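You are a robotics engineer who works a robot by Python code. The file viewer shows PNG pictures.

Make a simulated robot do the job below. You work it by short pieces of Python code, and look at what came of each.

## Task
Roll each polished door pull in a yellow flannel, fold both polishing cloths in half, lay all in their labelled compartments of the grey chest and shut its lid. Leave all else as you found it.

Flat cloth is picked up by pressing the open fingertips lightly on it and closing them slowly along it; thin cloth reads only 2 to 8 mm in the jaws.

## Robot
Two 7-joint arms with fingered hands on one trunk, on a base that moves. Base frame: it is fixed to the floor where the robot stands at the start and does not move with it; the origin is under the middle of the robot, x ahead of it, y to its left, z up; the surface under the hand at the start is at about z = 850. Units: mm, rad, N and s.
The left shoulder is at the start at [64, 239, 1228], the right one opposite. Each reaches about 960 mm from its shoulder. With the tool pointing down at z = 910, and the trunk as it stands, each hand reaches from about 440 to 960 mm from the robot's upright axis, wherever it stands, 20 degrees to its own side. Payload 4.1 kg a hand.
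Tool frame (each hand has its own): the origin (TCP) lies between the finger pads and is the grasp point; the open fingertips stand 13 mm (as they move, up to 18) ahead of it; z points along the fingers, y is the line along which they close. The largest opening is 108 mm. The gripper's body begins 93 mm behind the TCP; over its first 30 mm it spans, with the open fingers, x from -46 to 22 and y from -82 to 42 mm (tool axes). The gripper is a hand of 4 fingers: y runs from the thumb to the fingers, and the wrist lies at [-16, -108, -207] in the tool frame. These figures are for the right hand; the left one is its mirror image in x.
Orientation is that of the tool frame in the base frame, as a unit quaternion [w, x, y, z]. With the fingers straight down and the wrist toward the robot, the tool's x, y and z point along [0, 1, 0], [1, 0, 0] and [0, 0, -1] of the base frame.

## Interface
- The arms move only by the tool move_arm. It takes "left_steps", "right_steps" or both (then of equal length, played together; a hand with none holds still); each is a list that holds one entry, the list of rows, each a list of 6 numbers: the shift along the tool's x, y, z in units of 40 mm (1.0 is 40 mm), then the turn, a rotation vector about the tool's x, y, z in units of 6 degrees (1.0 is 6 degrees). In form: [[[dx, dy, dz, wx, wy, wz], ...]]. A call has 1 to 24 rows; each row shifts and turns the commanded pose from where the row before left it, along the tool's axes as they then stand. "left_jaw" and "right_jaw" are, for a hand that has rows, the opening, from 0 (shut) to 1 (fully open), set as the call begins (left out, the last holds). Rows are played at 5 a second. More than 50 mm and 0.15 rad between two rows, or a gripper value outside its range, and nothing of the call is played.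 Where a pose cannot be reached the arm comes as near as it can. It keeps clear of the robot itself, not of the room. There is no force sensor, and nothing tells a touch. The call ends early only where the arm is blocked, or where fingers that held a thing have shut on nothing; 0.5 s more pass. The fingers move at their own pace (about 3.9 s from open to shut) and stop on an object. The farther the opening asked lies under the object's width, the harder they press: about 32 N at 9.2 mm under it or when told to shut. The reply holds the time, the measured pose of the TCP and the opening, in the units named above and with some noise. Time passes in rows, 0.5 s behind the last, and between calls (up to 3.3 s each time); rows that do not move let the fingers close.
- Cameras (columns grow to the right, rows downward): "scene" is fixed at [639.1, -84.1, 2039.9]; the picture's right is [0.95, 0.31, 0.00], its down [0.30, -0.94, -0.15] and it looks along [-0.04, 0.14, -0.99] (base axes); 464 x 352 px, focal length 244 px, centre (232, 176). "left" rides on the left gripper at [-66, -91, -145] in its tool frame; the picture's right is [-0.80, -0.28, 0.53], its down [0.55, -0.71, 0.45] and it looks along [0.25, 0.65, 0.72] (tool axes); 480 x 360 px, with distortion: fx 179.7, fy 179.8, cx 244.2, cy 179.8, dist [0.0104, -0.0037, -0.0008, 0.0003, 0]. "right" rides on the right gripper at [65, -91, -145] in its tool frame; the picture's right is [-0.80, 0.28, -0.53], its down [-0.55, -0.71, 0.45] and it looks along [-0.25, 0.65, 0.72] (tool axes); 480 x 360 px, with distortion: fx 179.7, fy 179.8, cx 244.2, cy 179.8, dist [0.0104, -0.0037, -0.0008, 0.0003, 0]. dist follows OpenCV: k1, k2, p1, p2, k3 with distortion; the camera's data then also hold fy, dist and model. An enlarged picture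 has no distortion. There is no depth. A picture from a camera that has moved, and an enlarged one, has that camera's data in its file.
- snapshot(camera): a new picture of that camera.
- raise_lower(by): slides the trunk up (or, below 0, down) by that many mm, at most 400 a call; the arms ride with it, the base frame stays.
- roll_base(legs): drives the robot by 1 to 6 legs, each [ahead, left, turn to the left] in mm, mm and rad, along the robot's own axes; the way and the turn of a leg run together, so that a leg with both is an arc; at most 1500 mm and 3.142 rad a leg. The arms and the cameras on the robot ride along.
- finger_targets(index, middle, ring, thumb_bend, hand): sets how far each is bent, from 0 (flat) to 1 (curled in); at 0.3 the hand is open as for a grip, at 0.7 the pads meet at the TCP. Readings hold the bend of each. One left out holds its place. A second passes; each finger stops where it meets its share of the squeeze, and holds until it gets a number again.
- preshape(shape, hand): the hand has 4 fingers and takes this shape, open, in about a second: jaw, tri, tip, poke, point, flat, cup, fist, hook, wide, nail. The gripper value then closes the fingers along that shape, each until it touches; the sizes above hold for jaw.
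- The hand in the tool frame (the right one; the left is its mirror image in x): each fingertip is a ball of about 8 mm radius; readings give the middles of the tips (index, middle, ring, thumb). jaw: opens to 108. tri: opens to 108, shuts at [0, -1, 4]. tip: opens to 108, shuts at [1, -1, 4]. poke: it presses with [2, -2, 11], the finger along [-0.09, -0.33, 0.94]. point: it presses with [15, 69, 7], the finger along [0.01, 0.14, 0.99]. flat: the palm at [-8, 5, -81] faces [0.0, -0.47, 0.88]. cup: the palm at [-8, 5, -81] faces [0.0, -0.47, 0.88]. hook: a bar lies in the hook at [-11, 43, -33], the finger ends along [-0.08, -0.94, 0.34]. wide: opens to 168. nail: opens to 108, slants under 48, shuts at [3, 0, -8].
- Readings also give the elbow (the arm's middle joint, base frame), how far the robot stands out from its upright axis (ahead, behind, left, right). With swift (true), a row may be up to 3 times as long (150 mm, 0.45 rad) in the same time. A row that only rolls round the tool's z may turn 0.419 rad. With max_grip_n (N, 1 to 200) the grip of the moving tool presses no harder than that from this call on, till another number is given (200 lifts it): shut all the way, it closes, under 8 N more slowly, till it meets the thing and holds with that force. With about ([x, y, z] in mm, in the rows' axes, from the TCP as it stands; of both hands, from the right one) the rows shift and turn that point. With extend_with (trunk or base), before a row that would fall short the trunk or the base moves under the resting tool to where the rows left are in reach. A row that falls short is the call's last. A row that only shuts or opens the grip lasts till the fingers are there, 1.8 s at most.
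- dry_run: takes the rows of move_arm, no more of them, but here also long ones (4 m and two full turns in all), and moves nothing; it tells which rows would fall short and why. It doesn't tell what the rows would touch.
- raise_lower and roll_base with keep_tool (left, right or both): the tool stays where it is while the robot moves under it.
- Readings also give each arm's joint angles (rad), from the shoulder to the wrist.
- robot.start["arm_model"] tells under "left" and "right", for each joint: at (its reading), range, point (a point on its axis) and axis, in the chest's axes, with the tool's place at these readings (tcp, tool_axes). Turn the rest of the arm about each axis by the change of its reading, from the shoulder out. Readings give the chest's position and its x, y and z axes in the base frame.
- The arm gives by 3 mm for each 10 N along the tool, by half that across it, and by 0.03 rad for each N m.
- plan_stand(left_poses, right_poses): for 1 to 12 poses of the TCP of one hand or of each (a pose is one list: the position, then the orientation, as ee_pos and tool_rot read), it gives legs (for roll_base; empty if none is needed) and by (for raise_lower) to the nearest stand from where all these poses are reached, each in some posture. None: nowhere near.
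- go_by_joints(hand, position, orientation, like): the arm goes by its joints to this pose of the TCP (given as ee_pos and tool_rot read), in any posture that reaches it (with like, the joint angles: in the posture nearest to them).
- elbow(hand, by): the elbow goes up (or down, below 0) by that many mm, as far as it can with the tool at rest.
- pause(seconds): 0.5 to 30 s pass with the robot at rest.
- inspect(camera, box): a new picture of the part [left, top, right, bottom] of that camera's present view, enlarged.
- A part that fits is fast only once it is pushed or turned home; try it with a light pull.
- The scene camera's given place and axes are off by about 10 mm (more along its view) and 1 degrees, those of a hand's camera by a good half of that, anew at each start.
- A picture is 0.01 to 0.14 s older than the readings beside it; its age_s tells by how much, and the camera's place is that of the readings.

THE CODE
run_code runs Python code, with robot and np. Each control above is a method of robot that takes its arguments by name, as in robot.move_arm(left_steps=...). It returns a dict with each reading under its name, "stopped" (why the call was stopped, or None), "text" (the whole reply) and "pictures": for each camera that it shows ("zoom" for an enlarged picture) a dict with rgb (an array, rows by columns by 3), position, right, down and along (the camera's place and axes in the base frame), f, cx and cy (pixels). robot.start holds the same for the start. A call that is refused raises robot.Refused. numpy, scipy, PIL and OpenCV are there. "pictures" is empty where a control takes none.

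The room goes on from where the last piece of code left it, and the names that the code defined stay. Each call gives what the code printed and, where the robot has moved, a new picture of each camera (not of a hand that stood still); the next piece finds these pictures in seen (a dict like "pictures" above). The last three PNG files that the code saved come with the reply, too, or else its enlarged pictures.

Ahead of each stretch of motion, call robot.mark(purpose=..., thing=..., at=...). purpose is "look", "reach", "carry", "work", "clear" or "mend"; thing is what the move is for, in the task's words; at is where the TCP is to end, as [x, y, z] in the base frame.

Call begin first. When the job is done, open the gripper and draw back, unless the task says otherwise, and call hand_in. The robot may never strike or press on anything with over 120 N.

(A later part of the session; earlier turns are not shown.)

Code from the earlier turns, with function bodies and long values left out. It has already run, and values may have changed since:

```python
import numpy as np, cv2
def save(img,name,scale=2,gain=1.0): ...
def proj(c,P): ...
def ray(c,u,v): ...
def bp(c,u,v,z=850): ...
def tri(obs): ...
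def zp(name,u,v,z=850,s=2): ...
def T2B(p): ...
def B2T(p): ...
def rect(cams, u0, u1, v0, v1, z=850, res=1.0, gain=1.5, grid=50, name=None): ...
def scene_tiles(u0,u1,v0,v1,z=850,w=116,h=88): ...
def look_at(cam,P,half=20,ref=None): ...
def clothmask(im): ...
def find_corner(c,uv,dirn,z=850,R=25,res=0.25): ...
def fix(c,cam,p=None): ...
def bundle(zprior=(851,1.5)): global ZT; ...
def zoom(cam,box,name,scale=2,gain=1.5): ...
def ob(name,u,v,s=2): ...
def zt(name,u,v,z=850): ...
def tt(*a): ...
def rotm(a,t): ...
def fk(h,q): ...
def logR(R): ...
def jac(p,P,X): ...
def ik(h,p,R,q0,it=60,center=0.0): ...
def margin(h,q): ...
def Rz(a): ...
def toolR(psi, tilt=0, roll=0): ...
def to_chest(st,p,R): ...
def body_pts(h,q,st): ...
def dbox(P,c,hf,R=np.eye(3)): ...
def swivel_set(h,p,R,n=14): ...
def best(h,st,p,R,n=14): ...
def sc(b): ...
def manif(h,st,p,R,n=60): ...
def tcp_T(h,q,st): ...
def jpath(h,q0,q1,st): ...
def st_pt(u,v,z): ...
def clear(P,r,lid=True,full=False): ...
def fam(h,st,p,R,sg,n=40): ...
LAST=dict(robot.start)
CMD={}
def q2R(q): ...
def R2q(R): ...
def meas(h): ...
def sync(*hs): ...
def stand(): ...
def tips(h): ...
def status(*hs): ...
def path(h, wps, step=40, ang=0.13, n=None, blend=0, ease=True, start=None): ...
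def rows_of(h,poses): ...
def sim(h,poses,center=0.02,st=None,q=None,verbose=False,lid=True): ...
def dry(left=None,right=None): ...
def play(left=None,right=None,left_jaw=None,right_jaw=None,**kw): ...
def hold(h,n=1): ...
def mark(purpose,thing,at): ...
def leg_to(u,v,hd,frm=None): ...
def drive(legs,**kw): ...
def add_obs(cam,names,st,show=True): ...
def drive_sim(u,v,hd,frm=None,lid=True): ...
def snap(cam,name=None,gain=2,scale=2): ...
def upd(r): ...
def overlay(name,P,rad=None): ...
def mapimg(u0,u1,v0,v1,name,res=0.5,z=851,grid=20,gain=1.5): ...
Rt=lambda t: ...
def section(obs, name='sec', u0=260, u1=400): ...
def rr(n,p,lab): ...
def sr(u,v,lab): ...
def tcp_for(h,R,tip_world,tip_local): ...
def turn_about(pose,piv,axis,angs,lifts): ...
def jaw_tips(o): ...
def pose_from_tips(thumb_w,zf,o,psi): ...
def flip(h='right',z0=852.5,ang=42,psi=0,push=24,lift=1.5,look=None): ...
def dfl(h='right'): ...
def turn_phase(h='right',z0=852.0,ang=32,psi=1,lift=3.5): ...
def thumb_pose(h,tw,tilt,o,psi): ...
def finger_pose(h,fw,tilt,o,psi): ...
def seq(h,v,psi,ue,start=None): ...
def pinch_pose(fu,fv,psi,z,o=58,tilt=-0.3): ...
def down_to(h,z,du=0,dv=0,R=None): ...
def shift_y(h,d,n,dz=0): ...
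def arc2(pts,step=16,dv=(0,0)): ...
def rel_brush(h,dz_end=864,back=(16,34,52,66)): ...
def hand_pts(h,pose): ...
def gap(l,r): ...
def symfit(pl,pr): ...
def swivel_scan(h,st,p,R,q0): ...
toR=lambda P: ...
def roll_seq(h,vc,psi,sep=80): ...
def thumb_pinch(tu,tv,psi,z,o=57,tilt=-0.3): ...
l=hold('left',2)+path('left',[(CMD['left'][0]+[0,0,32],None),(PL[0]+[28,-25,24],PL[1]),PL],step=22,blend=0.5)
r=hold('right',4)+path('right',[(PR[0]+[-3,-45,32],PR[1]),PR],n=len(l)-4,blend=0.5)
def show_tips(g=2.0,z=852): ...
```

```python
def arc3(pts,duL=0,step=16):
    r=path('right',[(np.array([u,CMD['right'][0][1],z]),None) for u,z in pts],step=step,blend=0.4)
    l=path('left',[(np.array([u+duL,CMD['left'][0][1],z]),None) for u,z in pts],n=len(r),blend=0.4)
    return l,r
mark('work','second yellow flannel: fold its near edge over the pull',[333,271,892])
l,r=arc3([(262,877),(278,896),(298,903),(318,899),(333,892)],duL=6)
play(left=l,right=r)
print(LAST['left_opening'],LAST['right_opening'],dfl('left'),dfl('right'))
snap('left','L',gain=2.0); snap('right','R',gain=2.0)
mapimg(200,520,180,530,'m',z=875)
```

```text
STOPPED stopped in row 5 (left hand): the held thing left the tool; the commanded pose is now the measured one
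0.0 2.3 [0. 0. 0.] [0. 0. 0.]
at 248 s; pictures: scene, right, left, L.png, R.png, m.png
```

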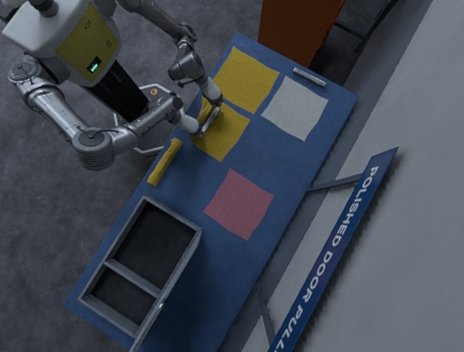

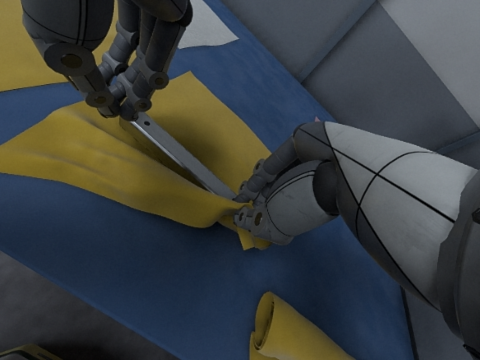

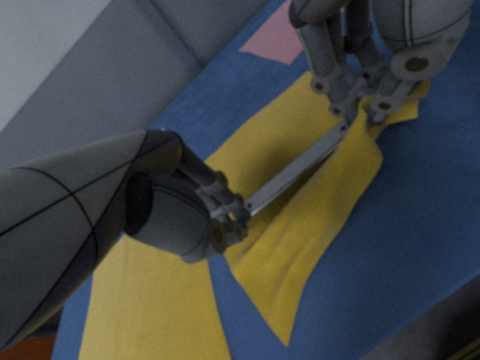

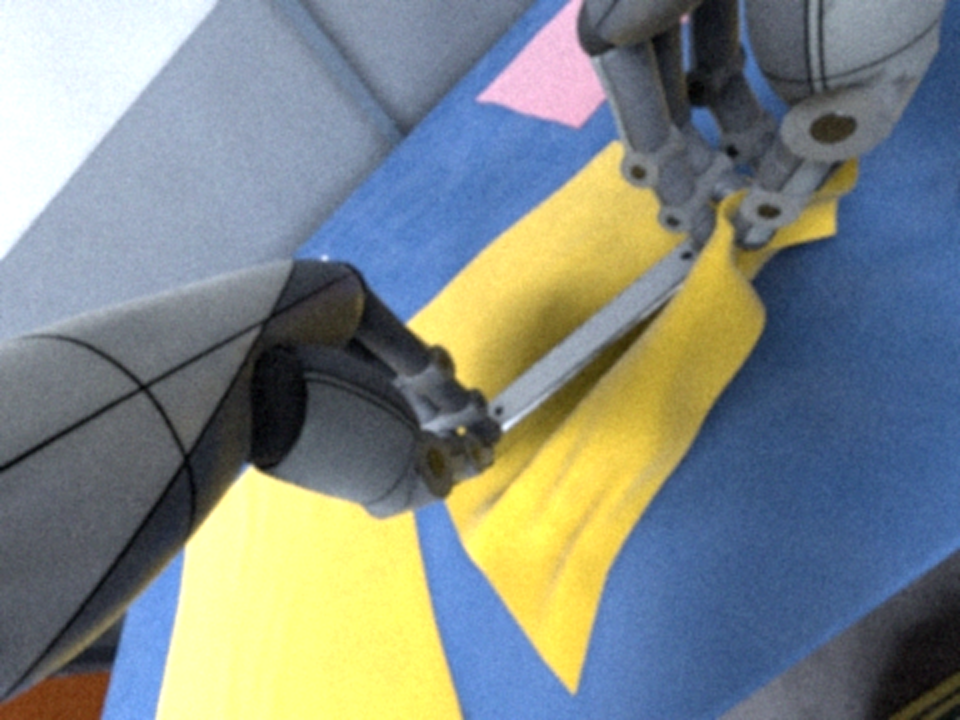

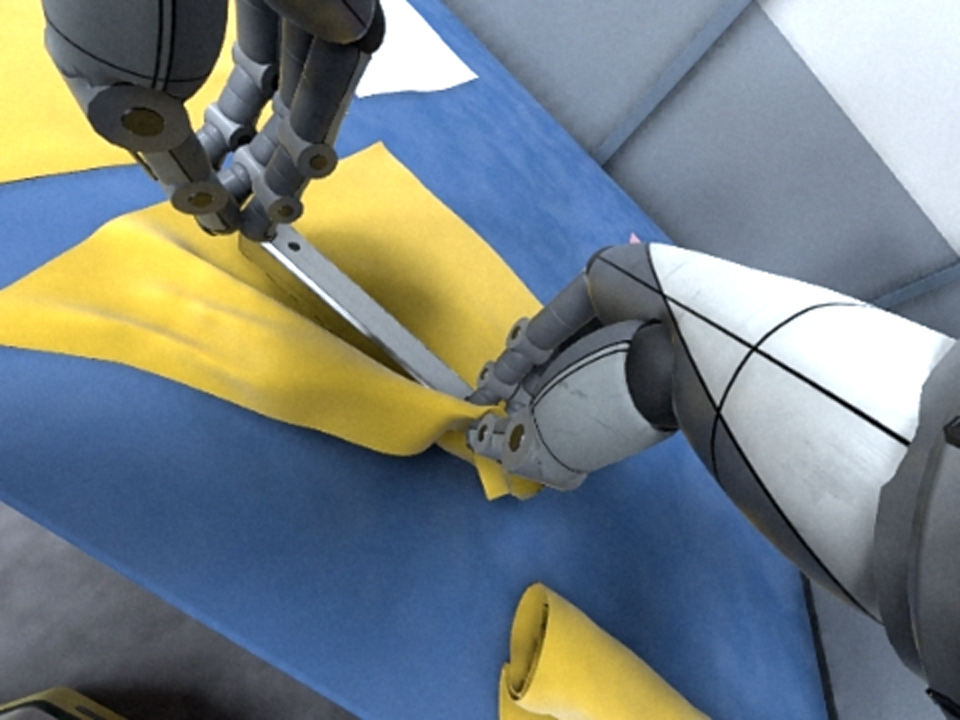

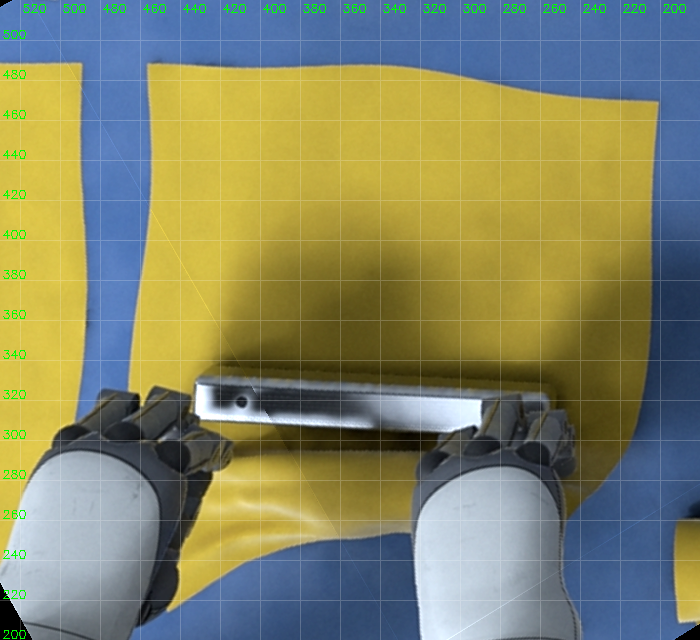

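```python
status()
print('ridge at side edge',tt(('L',467,548),('R',120,216)))
print('corner',zt('L',575,692,851))
for px in [(607,575),(640,520),(680,465),(700,425)]: print('edge',px,zt('L',*px,852),zt('L',*px,862))
for px in [(100,362),(160,378),(220,400),(290,423)]: print('edgeR',px,zt('R',*px,852),zt('R',*px,862))
zoom('right',[0,80,240,260],'Rz',gain=2.0)
zoom('left',[200,120,440,360],'Lz',gain=2.0)
```

```text
t 246.7 stand [-2.6840e+02  3.0160e+02 -5.0000e-01  1.2276e+03] stopped: stopped in row 5 (left hand): the held thing left the tool; the commanded pose is now the measured one
left [296.4 424.6 898.5] cmd-meas [0. 0. 0.] [0. 0. 0.] open 0.0 [0.7, 0.72, 0.71, 0.71] q [ 0.42  0.39 -0.59  2.18  0.21 -1.71  0.67] elbow [-11. 653. 911.] clear 103
right [290.5 271.4 900.4] cmd-meas [0. 0. 0.] [0. 0. 0.] open 2.3 [0.7, 0.71, 0.71, 0.7] q [ 1.72  0.64 -1.86  1.9  -2.28  1.02 -1.32] elbow [ 183.  -15. 1325.] clear 175
ridge at side edge (array([279.4, 470. , 857.7]), array([1.1, 1.1]))
corner [205.9 453.7 851. ]
edge (607, 575) [230.  415.3 852. ] [228.2 413.  862. ]
edge (640, 520) [238.4 388.6 852. ] [236.2 387.8 862. ]
edge (680, 465) [245.4 358.7 852. ] [242.7 359.5 862. ]
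edge (700, 425) [253.  339.1 852. ] [250. 341. 862.]
edgeR (100, 362) [227.3 418.  852. ] [225.3 413.  862. ]
edgeR (160, 378) [235.1 399.5 852. ] [232.6 395.4 862. ]
edgeR (220, 400) [241.7 376.6 852. ] [238.9 373.8 862. ]
edgeR (290, 423) [251.3 347.5 852. ] [248.  346.2 862. ]
at 252 s; pictures: Rz.png, Lz.png
```

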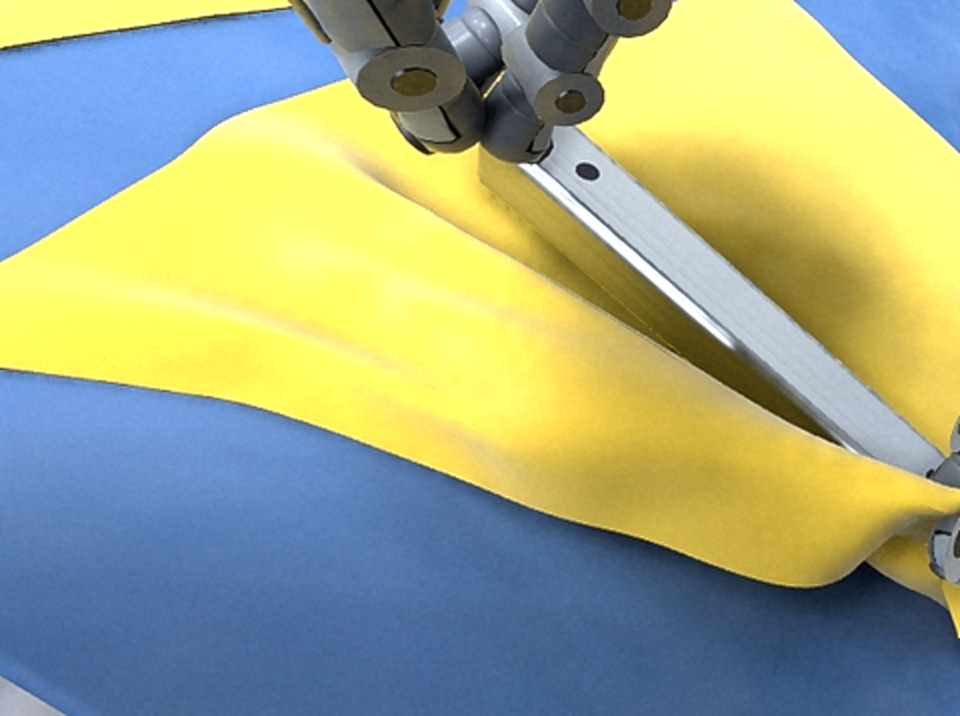

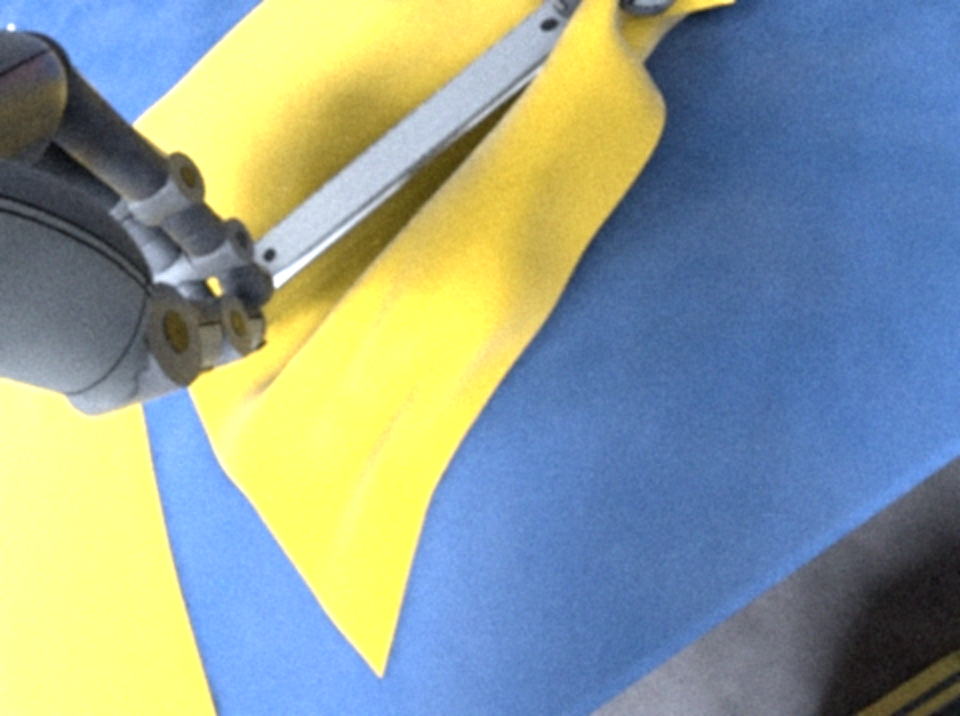

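```python
PL=thumb_pinch(227,434,-9,859,o=48,tilt=-0.7)
mark('mend','second yellow flannel: take its near edge again',PL[0])
l=hold('left',2)+path('left',[(PL[0]+[6,0,36],PL[1]),(PL[0]+[0,0,24],PL[1])],n=6,blend=0.3)+path('left',[(PL[0]+[0,0,7],PL[1]),PL],start=(PL[0]+[0,0,24],PL[1]),n=3,ease=False)
print(gap(l,hold('right')))
play(left=l,left_jaw=0.455)
print(LAST['left_opening'],dfl('left'),tips('left').round(1).tolist(),LAST['right_opening'])
zoom('right',[0,80,240,260],'Rz',gain=2.0)
```

```text
[11. 11. 12. 13. 15. 18. 22. 24. 26. 30. 34.]
50.4 [ 1.2 -0.6 11.1] [[290.8, 414.5, 867.5], [297.2, 432.8, 867.7], [297.3, 451.5, 872.0], [228.5, 436.1, 865.0]] 1.7
at 255 s; pictures: scene, left, Rz.png
```

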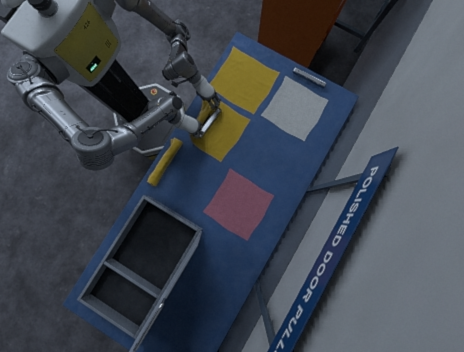

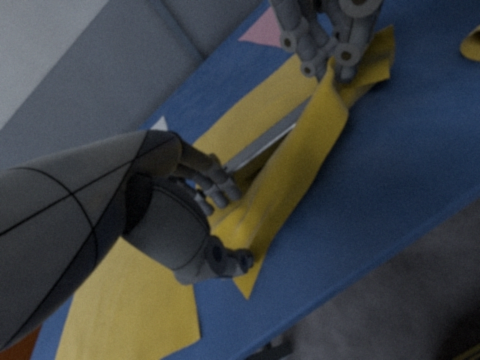

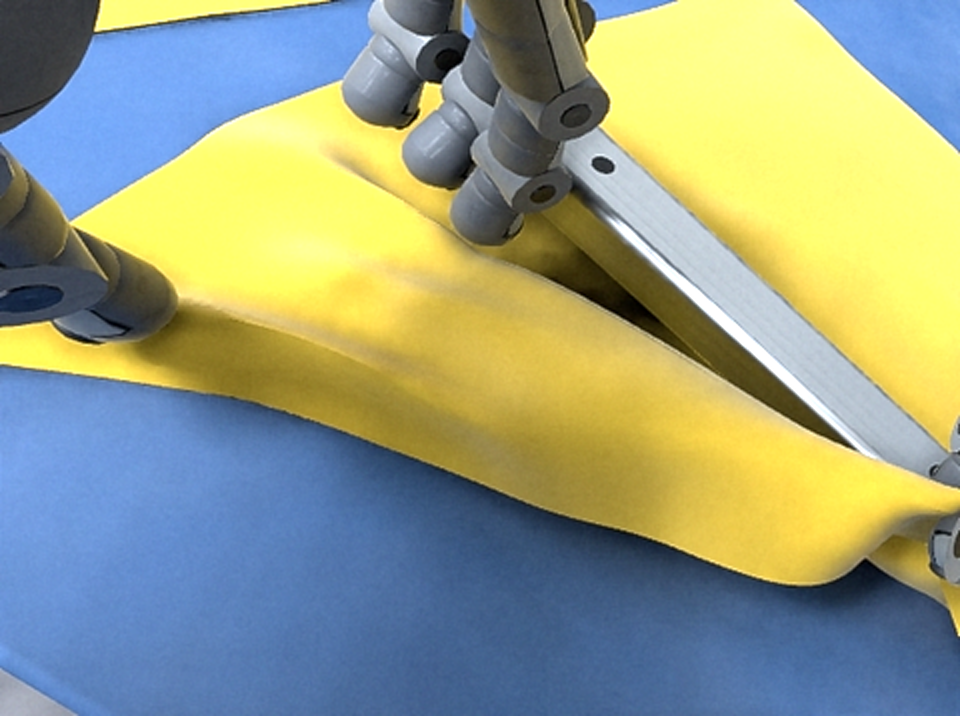

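```python
p,Rl=CMD['left']
l=[(p+[-2,0,9],Rl),(p+[-5,0,9],Rl),(p+[-5.5,0,4],Rl),(p+[-5.5,0,0],Rl)]
play(left=l,left_jaw=0.40)
print(LAST['left_opening'],dfl('left'),tips('left').round(1).tolist(),LAST['right_opening'])
zoom('right',[0,80,240,260],'Rz',gain=2.0)
```

```text
43.5 [-0.8 -0.2  3.6] [[281.0, 415.2, 858.9], [282.9, 434.2, 858.6], [287.0, 451.1, 862.5], [224.3, 436.4, 858.7]] 1.7
at 260 s; pictures: scene, left, Rz.png
```

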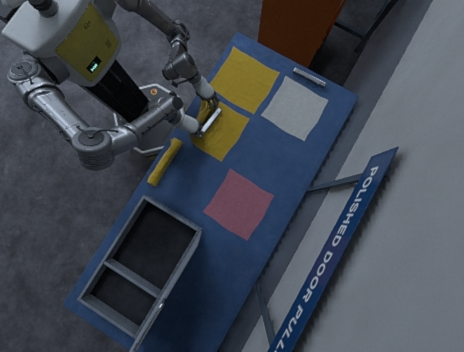

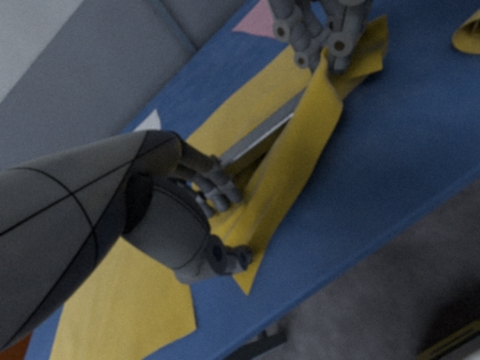

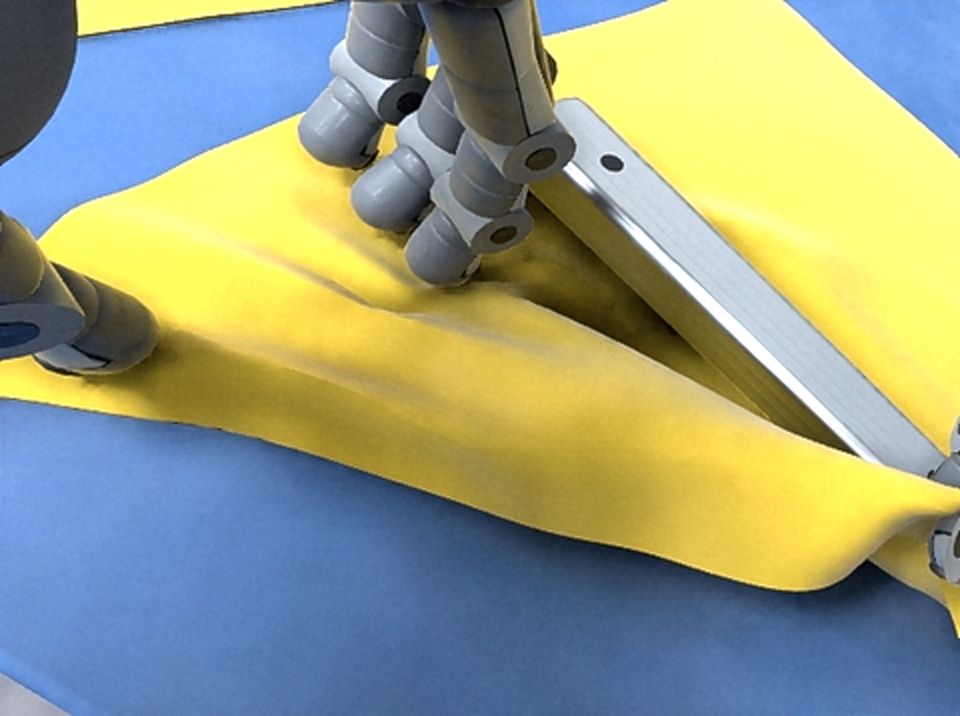

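```python
play(left=shift_y('left',6,7),left_jaw=0.14,max_grip_n=7.5)
print(LAST['left_opening'],dfl('left'),tips('left').round(1).tolist(),LAST['right_opening'])
zoom('right',[0,80,240,260],'Rz',gain=2.0)
```

```text
10.9 [-0.6 -0.5  3.1] [[268.8, 416.2, 857.9], [271.4, 435.5, 858.3], [270.8, 454.1, 862.1], [248.3, 428.7, 860.2]] 1.7
at 266 s; pictures: scene, left, Rz.png
```

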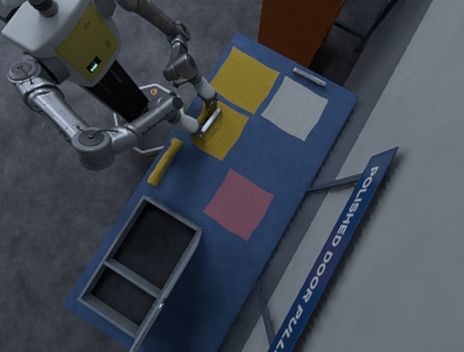

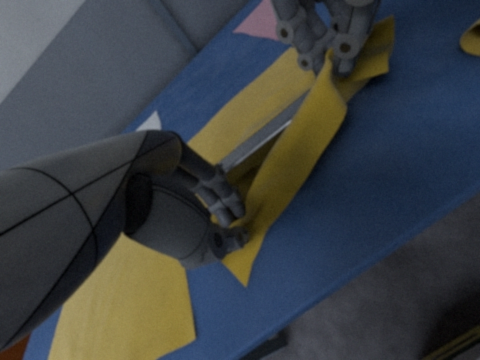

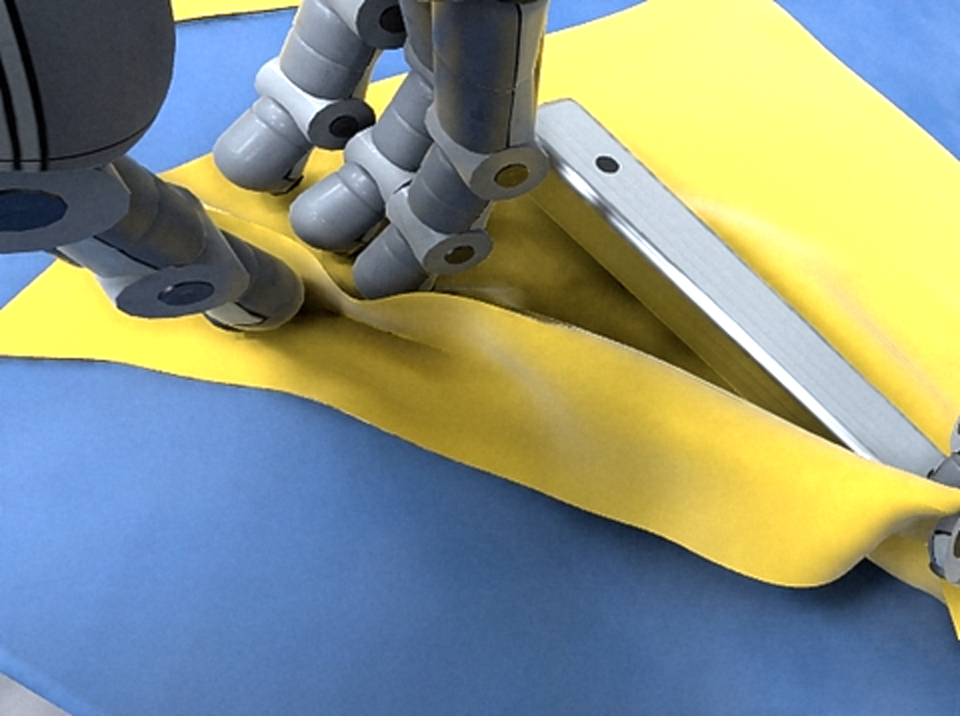

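```python
p,Rl=CMD['left']; R2=toolR(-9,-3.5); y=Rz(np.radians(-9))@np.array([1.,0,0])
l=[(p+y*1+[0,0,-0.3],R2),(p+y*3+[0,0,-0.5],R2),(p+y*5+[0,0,-0.5],R2),(p+y*5+[0,0,-0.5],R2)]
play(left=l,left_jaw=0.0,max_grip_n=7.5)
print(LAST['left_opening'],dfl('left'),tips('left').round(1).tolist(),LAST['right_opening'])
zoom('right',[20,100,140,190],'Rz',gain=2.0)
zoom('left',[180,160,320,300],'Lz',gain=2.0)
```

```text
3.1 [-1.1 -0.1  3.5] [[270.3, 417.7, 858.6], [272.1, 435.8, 859.1], [271.9, 453.5, 862.0], [258.0, 426.7, 860.6]] 1.7
at 270 s; pictures: scene, left, Rz.png, Lz.png
```

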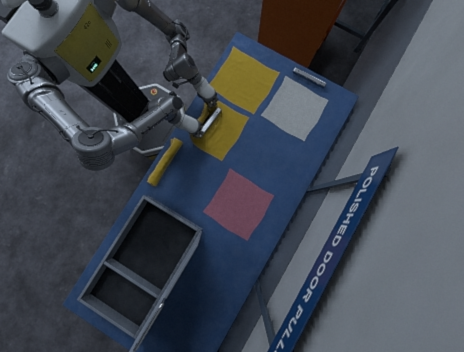

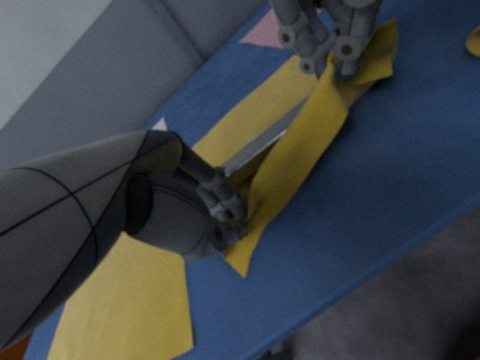

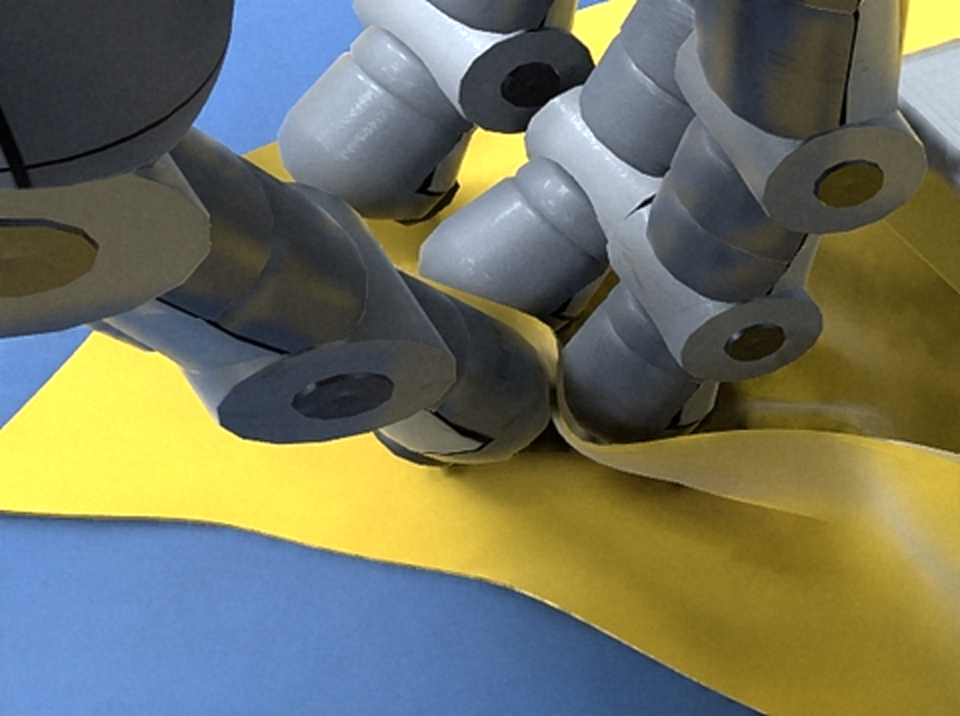

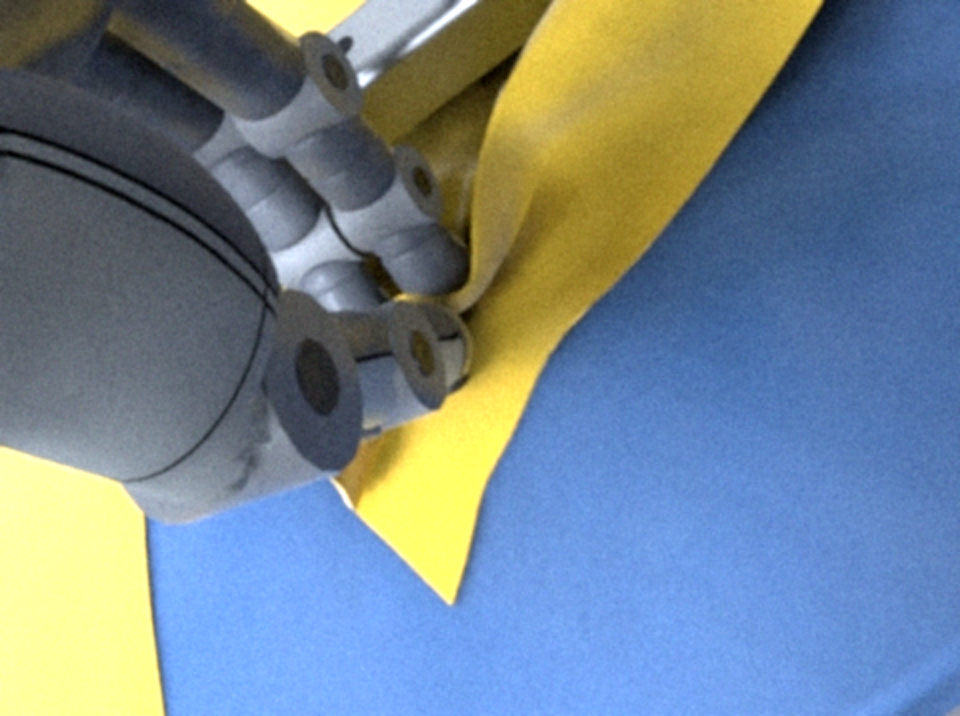

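```python
mark('work','second yellow flannel: fold its near edge over the pull',[296,426,898])
p=CMD['left'][0]
l=path('left',[(p+[2,0,12],None),(np.array([280,p[1],888.]),None),(np.array([294,p[1],898.]),None)],step=9,blend=0.4)
play(left=l)
print(LAST['left_opening'],LAST['right_opening'])
snap('left','L',gain=2.0); snap('right','R',gain=2.0)
```

```text
3.1 1.7
at 272 s; pictures: scene, left, L.png, R.png
```

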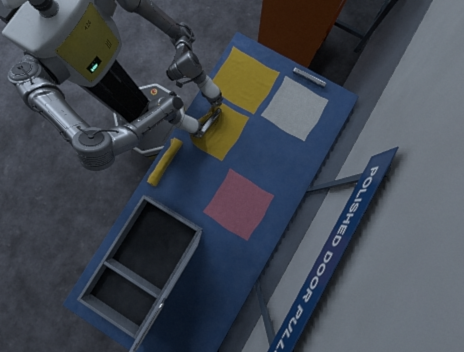

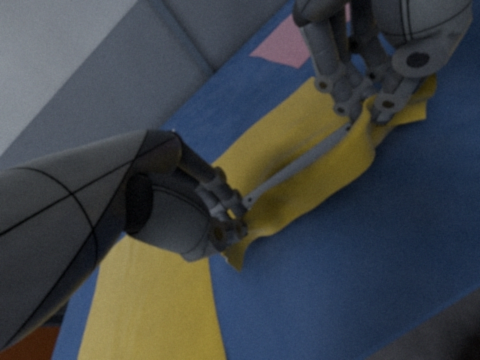

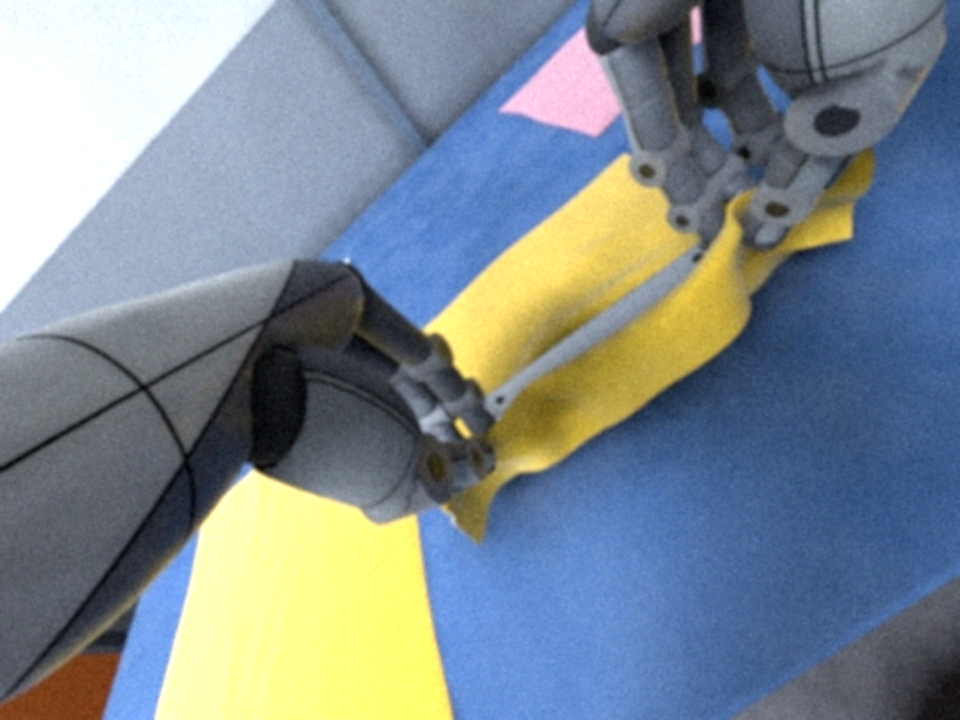

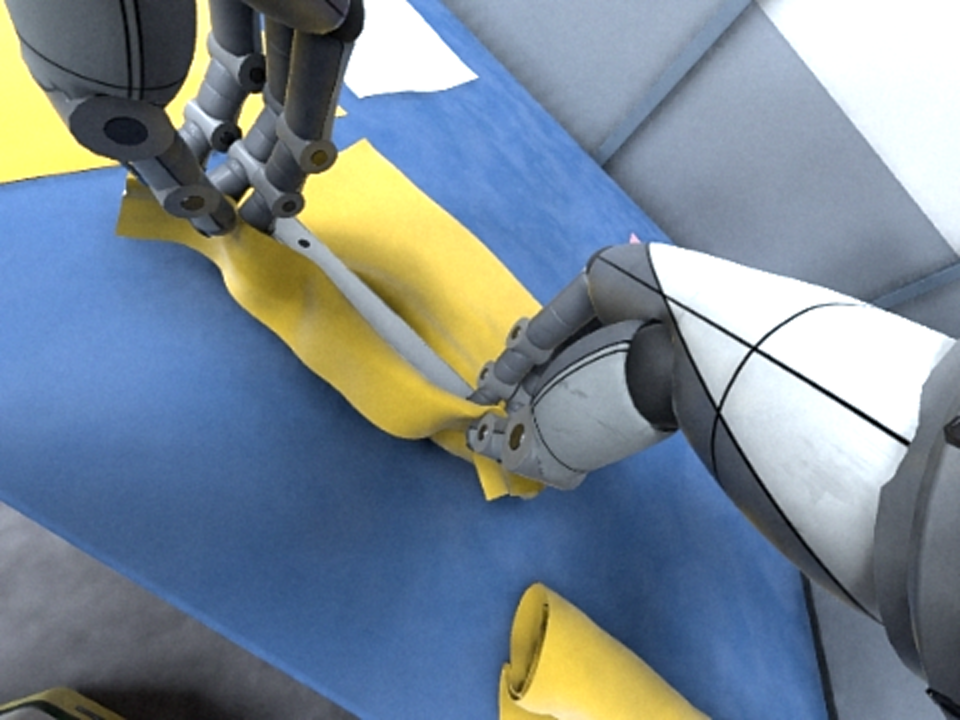

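```python
mark('work','second yellow flannel: fold its near edge over the pull',[334,271,892])
l,r=arc3([(303,902),(320,899),(334,892)],duL=5,step=12)
play(left=l,right=r)
print(LAST['left_opening'],LAST['right_opening'],dfl('left'),dfl('right'))
snap('left','L',gain=2.0); snap('right','R',gain=2.0)
mapimg(240,520,180,530,'m',z=860)
```

```text
3.1 1.7 [-0.2 -0.7  0.2] [-0.3 -0.5  0.5]
at 274 s; pictures: scene, right, left, L.png, R.png, m.png
```

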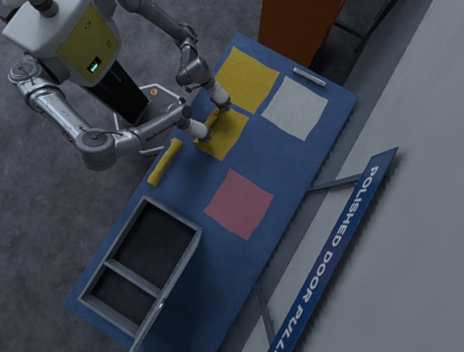

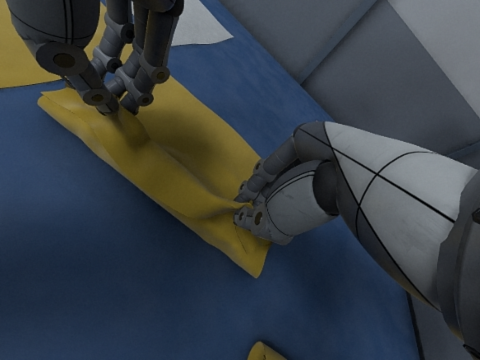

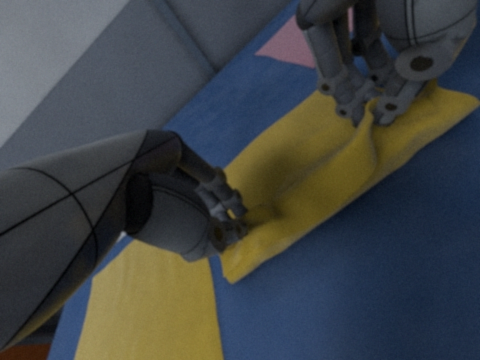

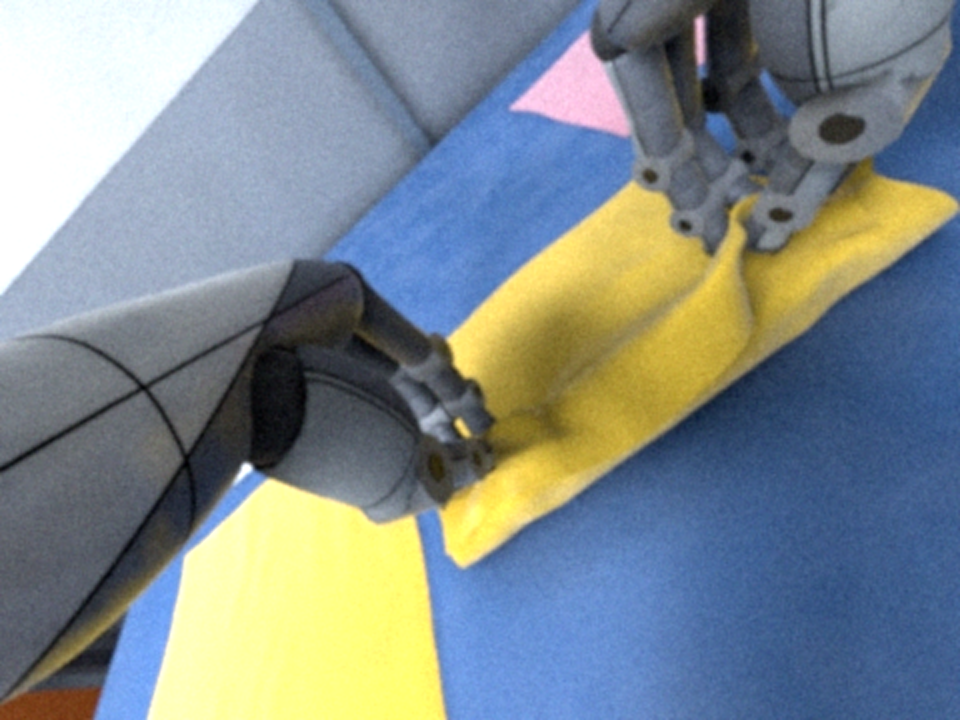

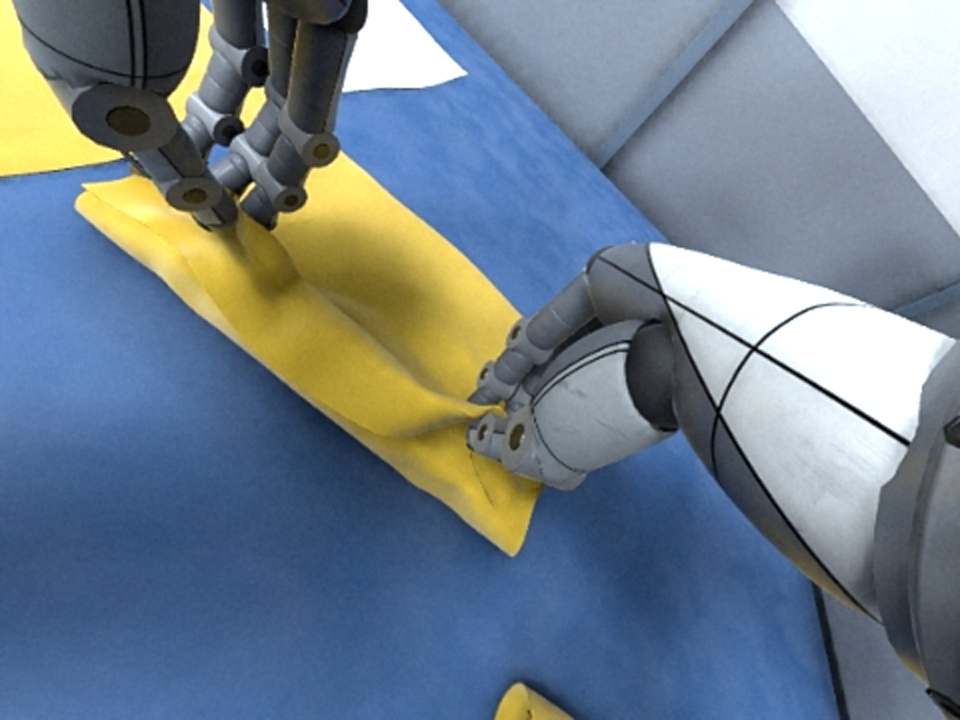

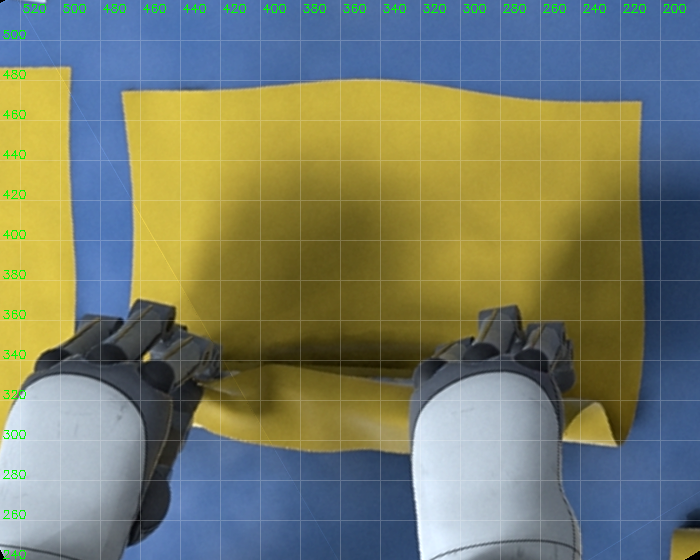

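```python
l,r=arc3([(344,887)],duL=5,step=7)
play(left=l,right=r)
print(LAST['left_opening'],LAST['right_opening'],dfl('left'),dfl('right'))
mark('clear','second yellow flannel: let go and brush its end flat',[420,271,895])
def brush_fwd(h):
    a=shift_y(h,15,5); q=a[-1][0]
    wp=[(np.array([q[0]+16,q[1],873.]),None),(np.array([q[0]+32,q[1],865.]),None),(np.array([q[0]+50,q[1],865.]),None),(np.array([q[0]+62,q[1],897.]),None)]
    return a+path(h,wp,n=8,start=a[-1],blend=0.3,ease=False)
l=brush_fwd('left'); r=brush_fwd('right')
play(left=l,right=r,left_jaw=0.3,right_jaw=0.3)
status()
snap('left','L',gain=2.0); snap('right','R',gain=2.0)
mapimg(240,520,180,530,'m',z=860)
```

```text
3.1 1.7 [-0.3 -0.2  0.6] [-1.3  0.1  0.6]
t 278.0 stand [-2.6790e+02  3.0150e+02 -5.0000e-01  1.2272e+03] stopped: None
left [425.4 424.4 897.6] cmd-meas [ 0.4  0.4 -0.6] [-0.   0.1 -0. ] open 31.5 [0.58, 0.58, 0.58, 0.58] q [ 0.61  0.36 -0.54  1.78  0.25 -1.47  0.62] elbow [ 54. 631. 948.] clear 76
right [420.4 273.4 897.6] cmd-meas [ 0.5  0.  -0.6] [ 0. -0.  0.] open 32.5 [0.58, 0.58, 0.58, 0.58] q [ 1.68  0.58 -1.88  1.43 -2.04  0.76 -1.74] elbow [ 190.    2. 1303.] clear 174
at 278 s; pictures: scene, right, left, L.png, R.png, m.png
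```

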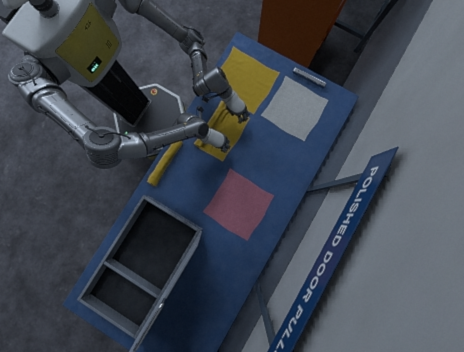

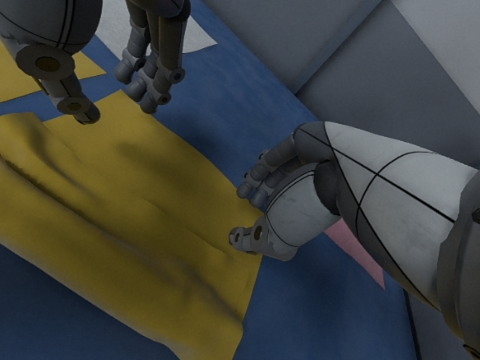

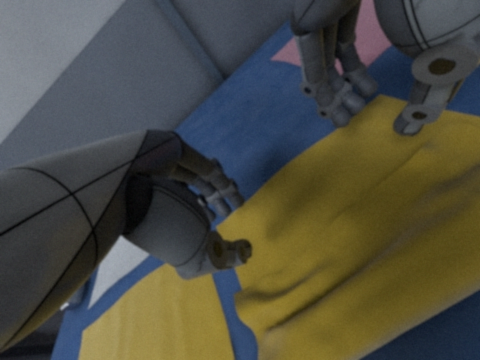

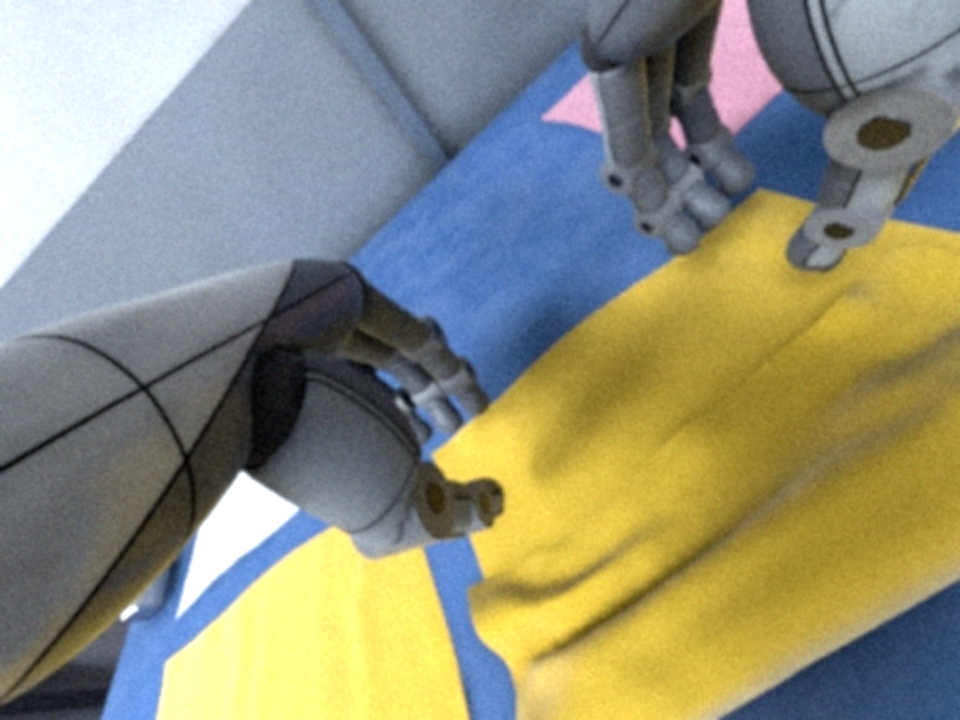

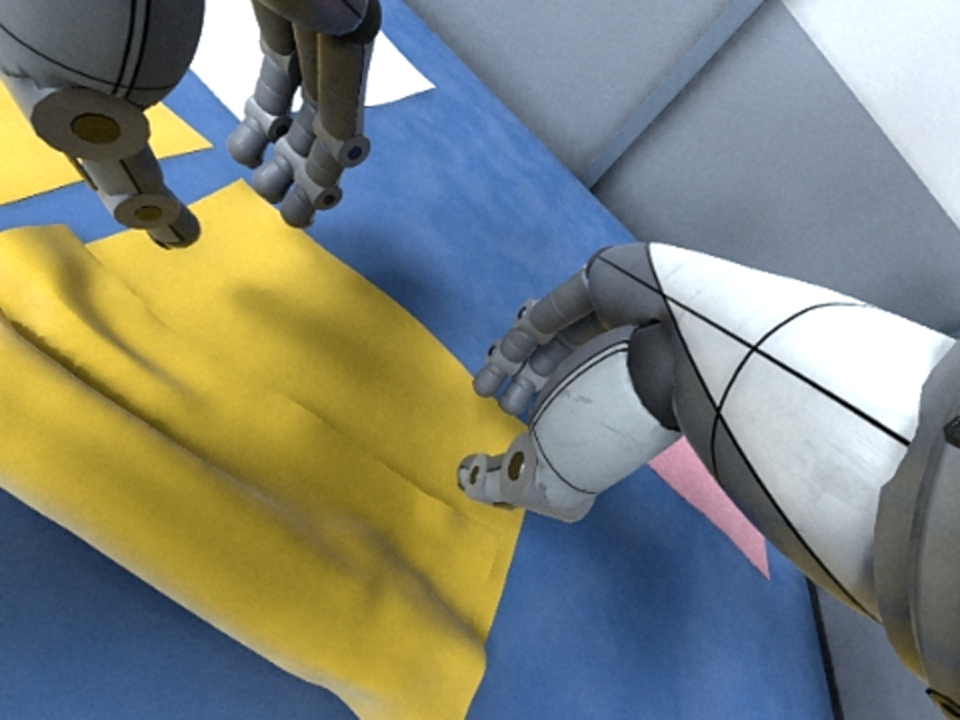

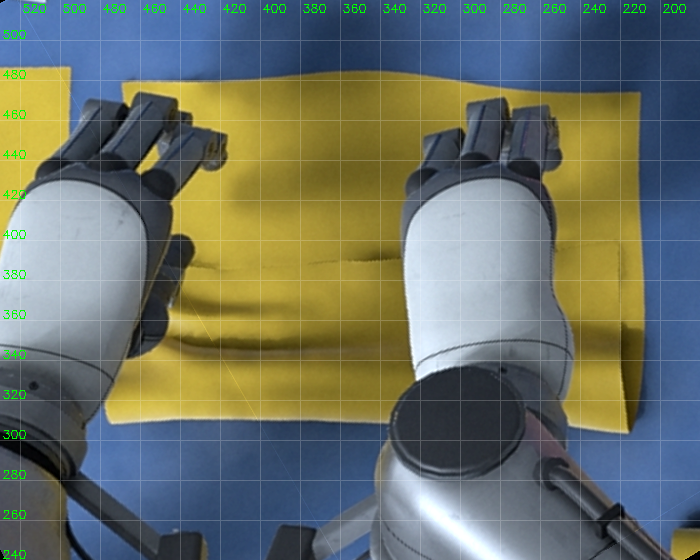

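```python
for px in [(300,405),(380,462),(440,502),(500,535)]: print('flap end',zt('R',*px,853))
for px in [(243,180),(320,240),(420,320),(470,372),(525,428)]: print('far edge',zt('R',*px,851))
PL=pinch_pose(471,418,-10,880); PR=pinch_pose(468,268,7,880,o=56)
mark('reach','far edge of the second yellow flannel',np.r_[PR[0][:2],859])
l=path('left',[PL],n=5); r=path('right',[PR],n=5); print(gap(l,r))
play(left=l,right=r,left_jaw=0.54,right_jaw=0.525)
status()
show_tips()
```

```text
flap end [389.6 352.2 853. ]
flap end [390.3 303.4 853. ]
flap end [392.1 264.4 853. ]
flap end [397.4 223.7 853. ]
far edge [479.8 472.7 851. ]
far edge [482.5 418.3 851. ]
far edge [484.9 338.  851. ]
far edge [477.7 289.  851. ]
far edge [470.3 234.  851. ]
[ 9. 11. 13. 15. 16.]
t 279.3 stand [-2.6790e+02  3.0150e+02 -5.0000e-01  1.2272e+03] stopped: None
left [433.9 424.2 880.3] cmd-meas [ 0.2  0.3 -0.3] [-0.1  0.2 -0.1] open 55.9 [0.48, 0.48, 0.48, 0.5] q [ 0.63  0.35 -0.54  1.71  0.3  -1.46  0.6 ] elbow [ 61. 626. 953.] clear 74
right [431.1 263.6 880.5] cmd-meas [ 0.6 -0.1 -0.5] [-0.1 -0.2  0. ] open 54.8 [0.49, 0.49, 0.49, 0.5] q [ 1.65  0.57 -1.88  1.38 -2.04  0.74 -1.76] elbow [ 192.   -0. 1289.] clear 157
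[[467.8, 410.0], [472.2, 427.9], [475.2, 445.2], [397.8, 434.6], [466.0, 276.7], [468.7, 258.3], [470.9, 240.4], [395.7, 256.3]]
at 279 s; pictures: scene, right, left, L.png, R.png
```

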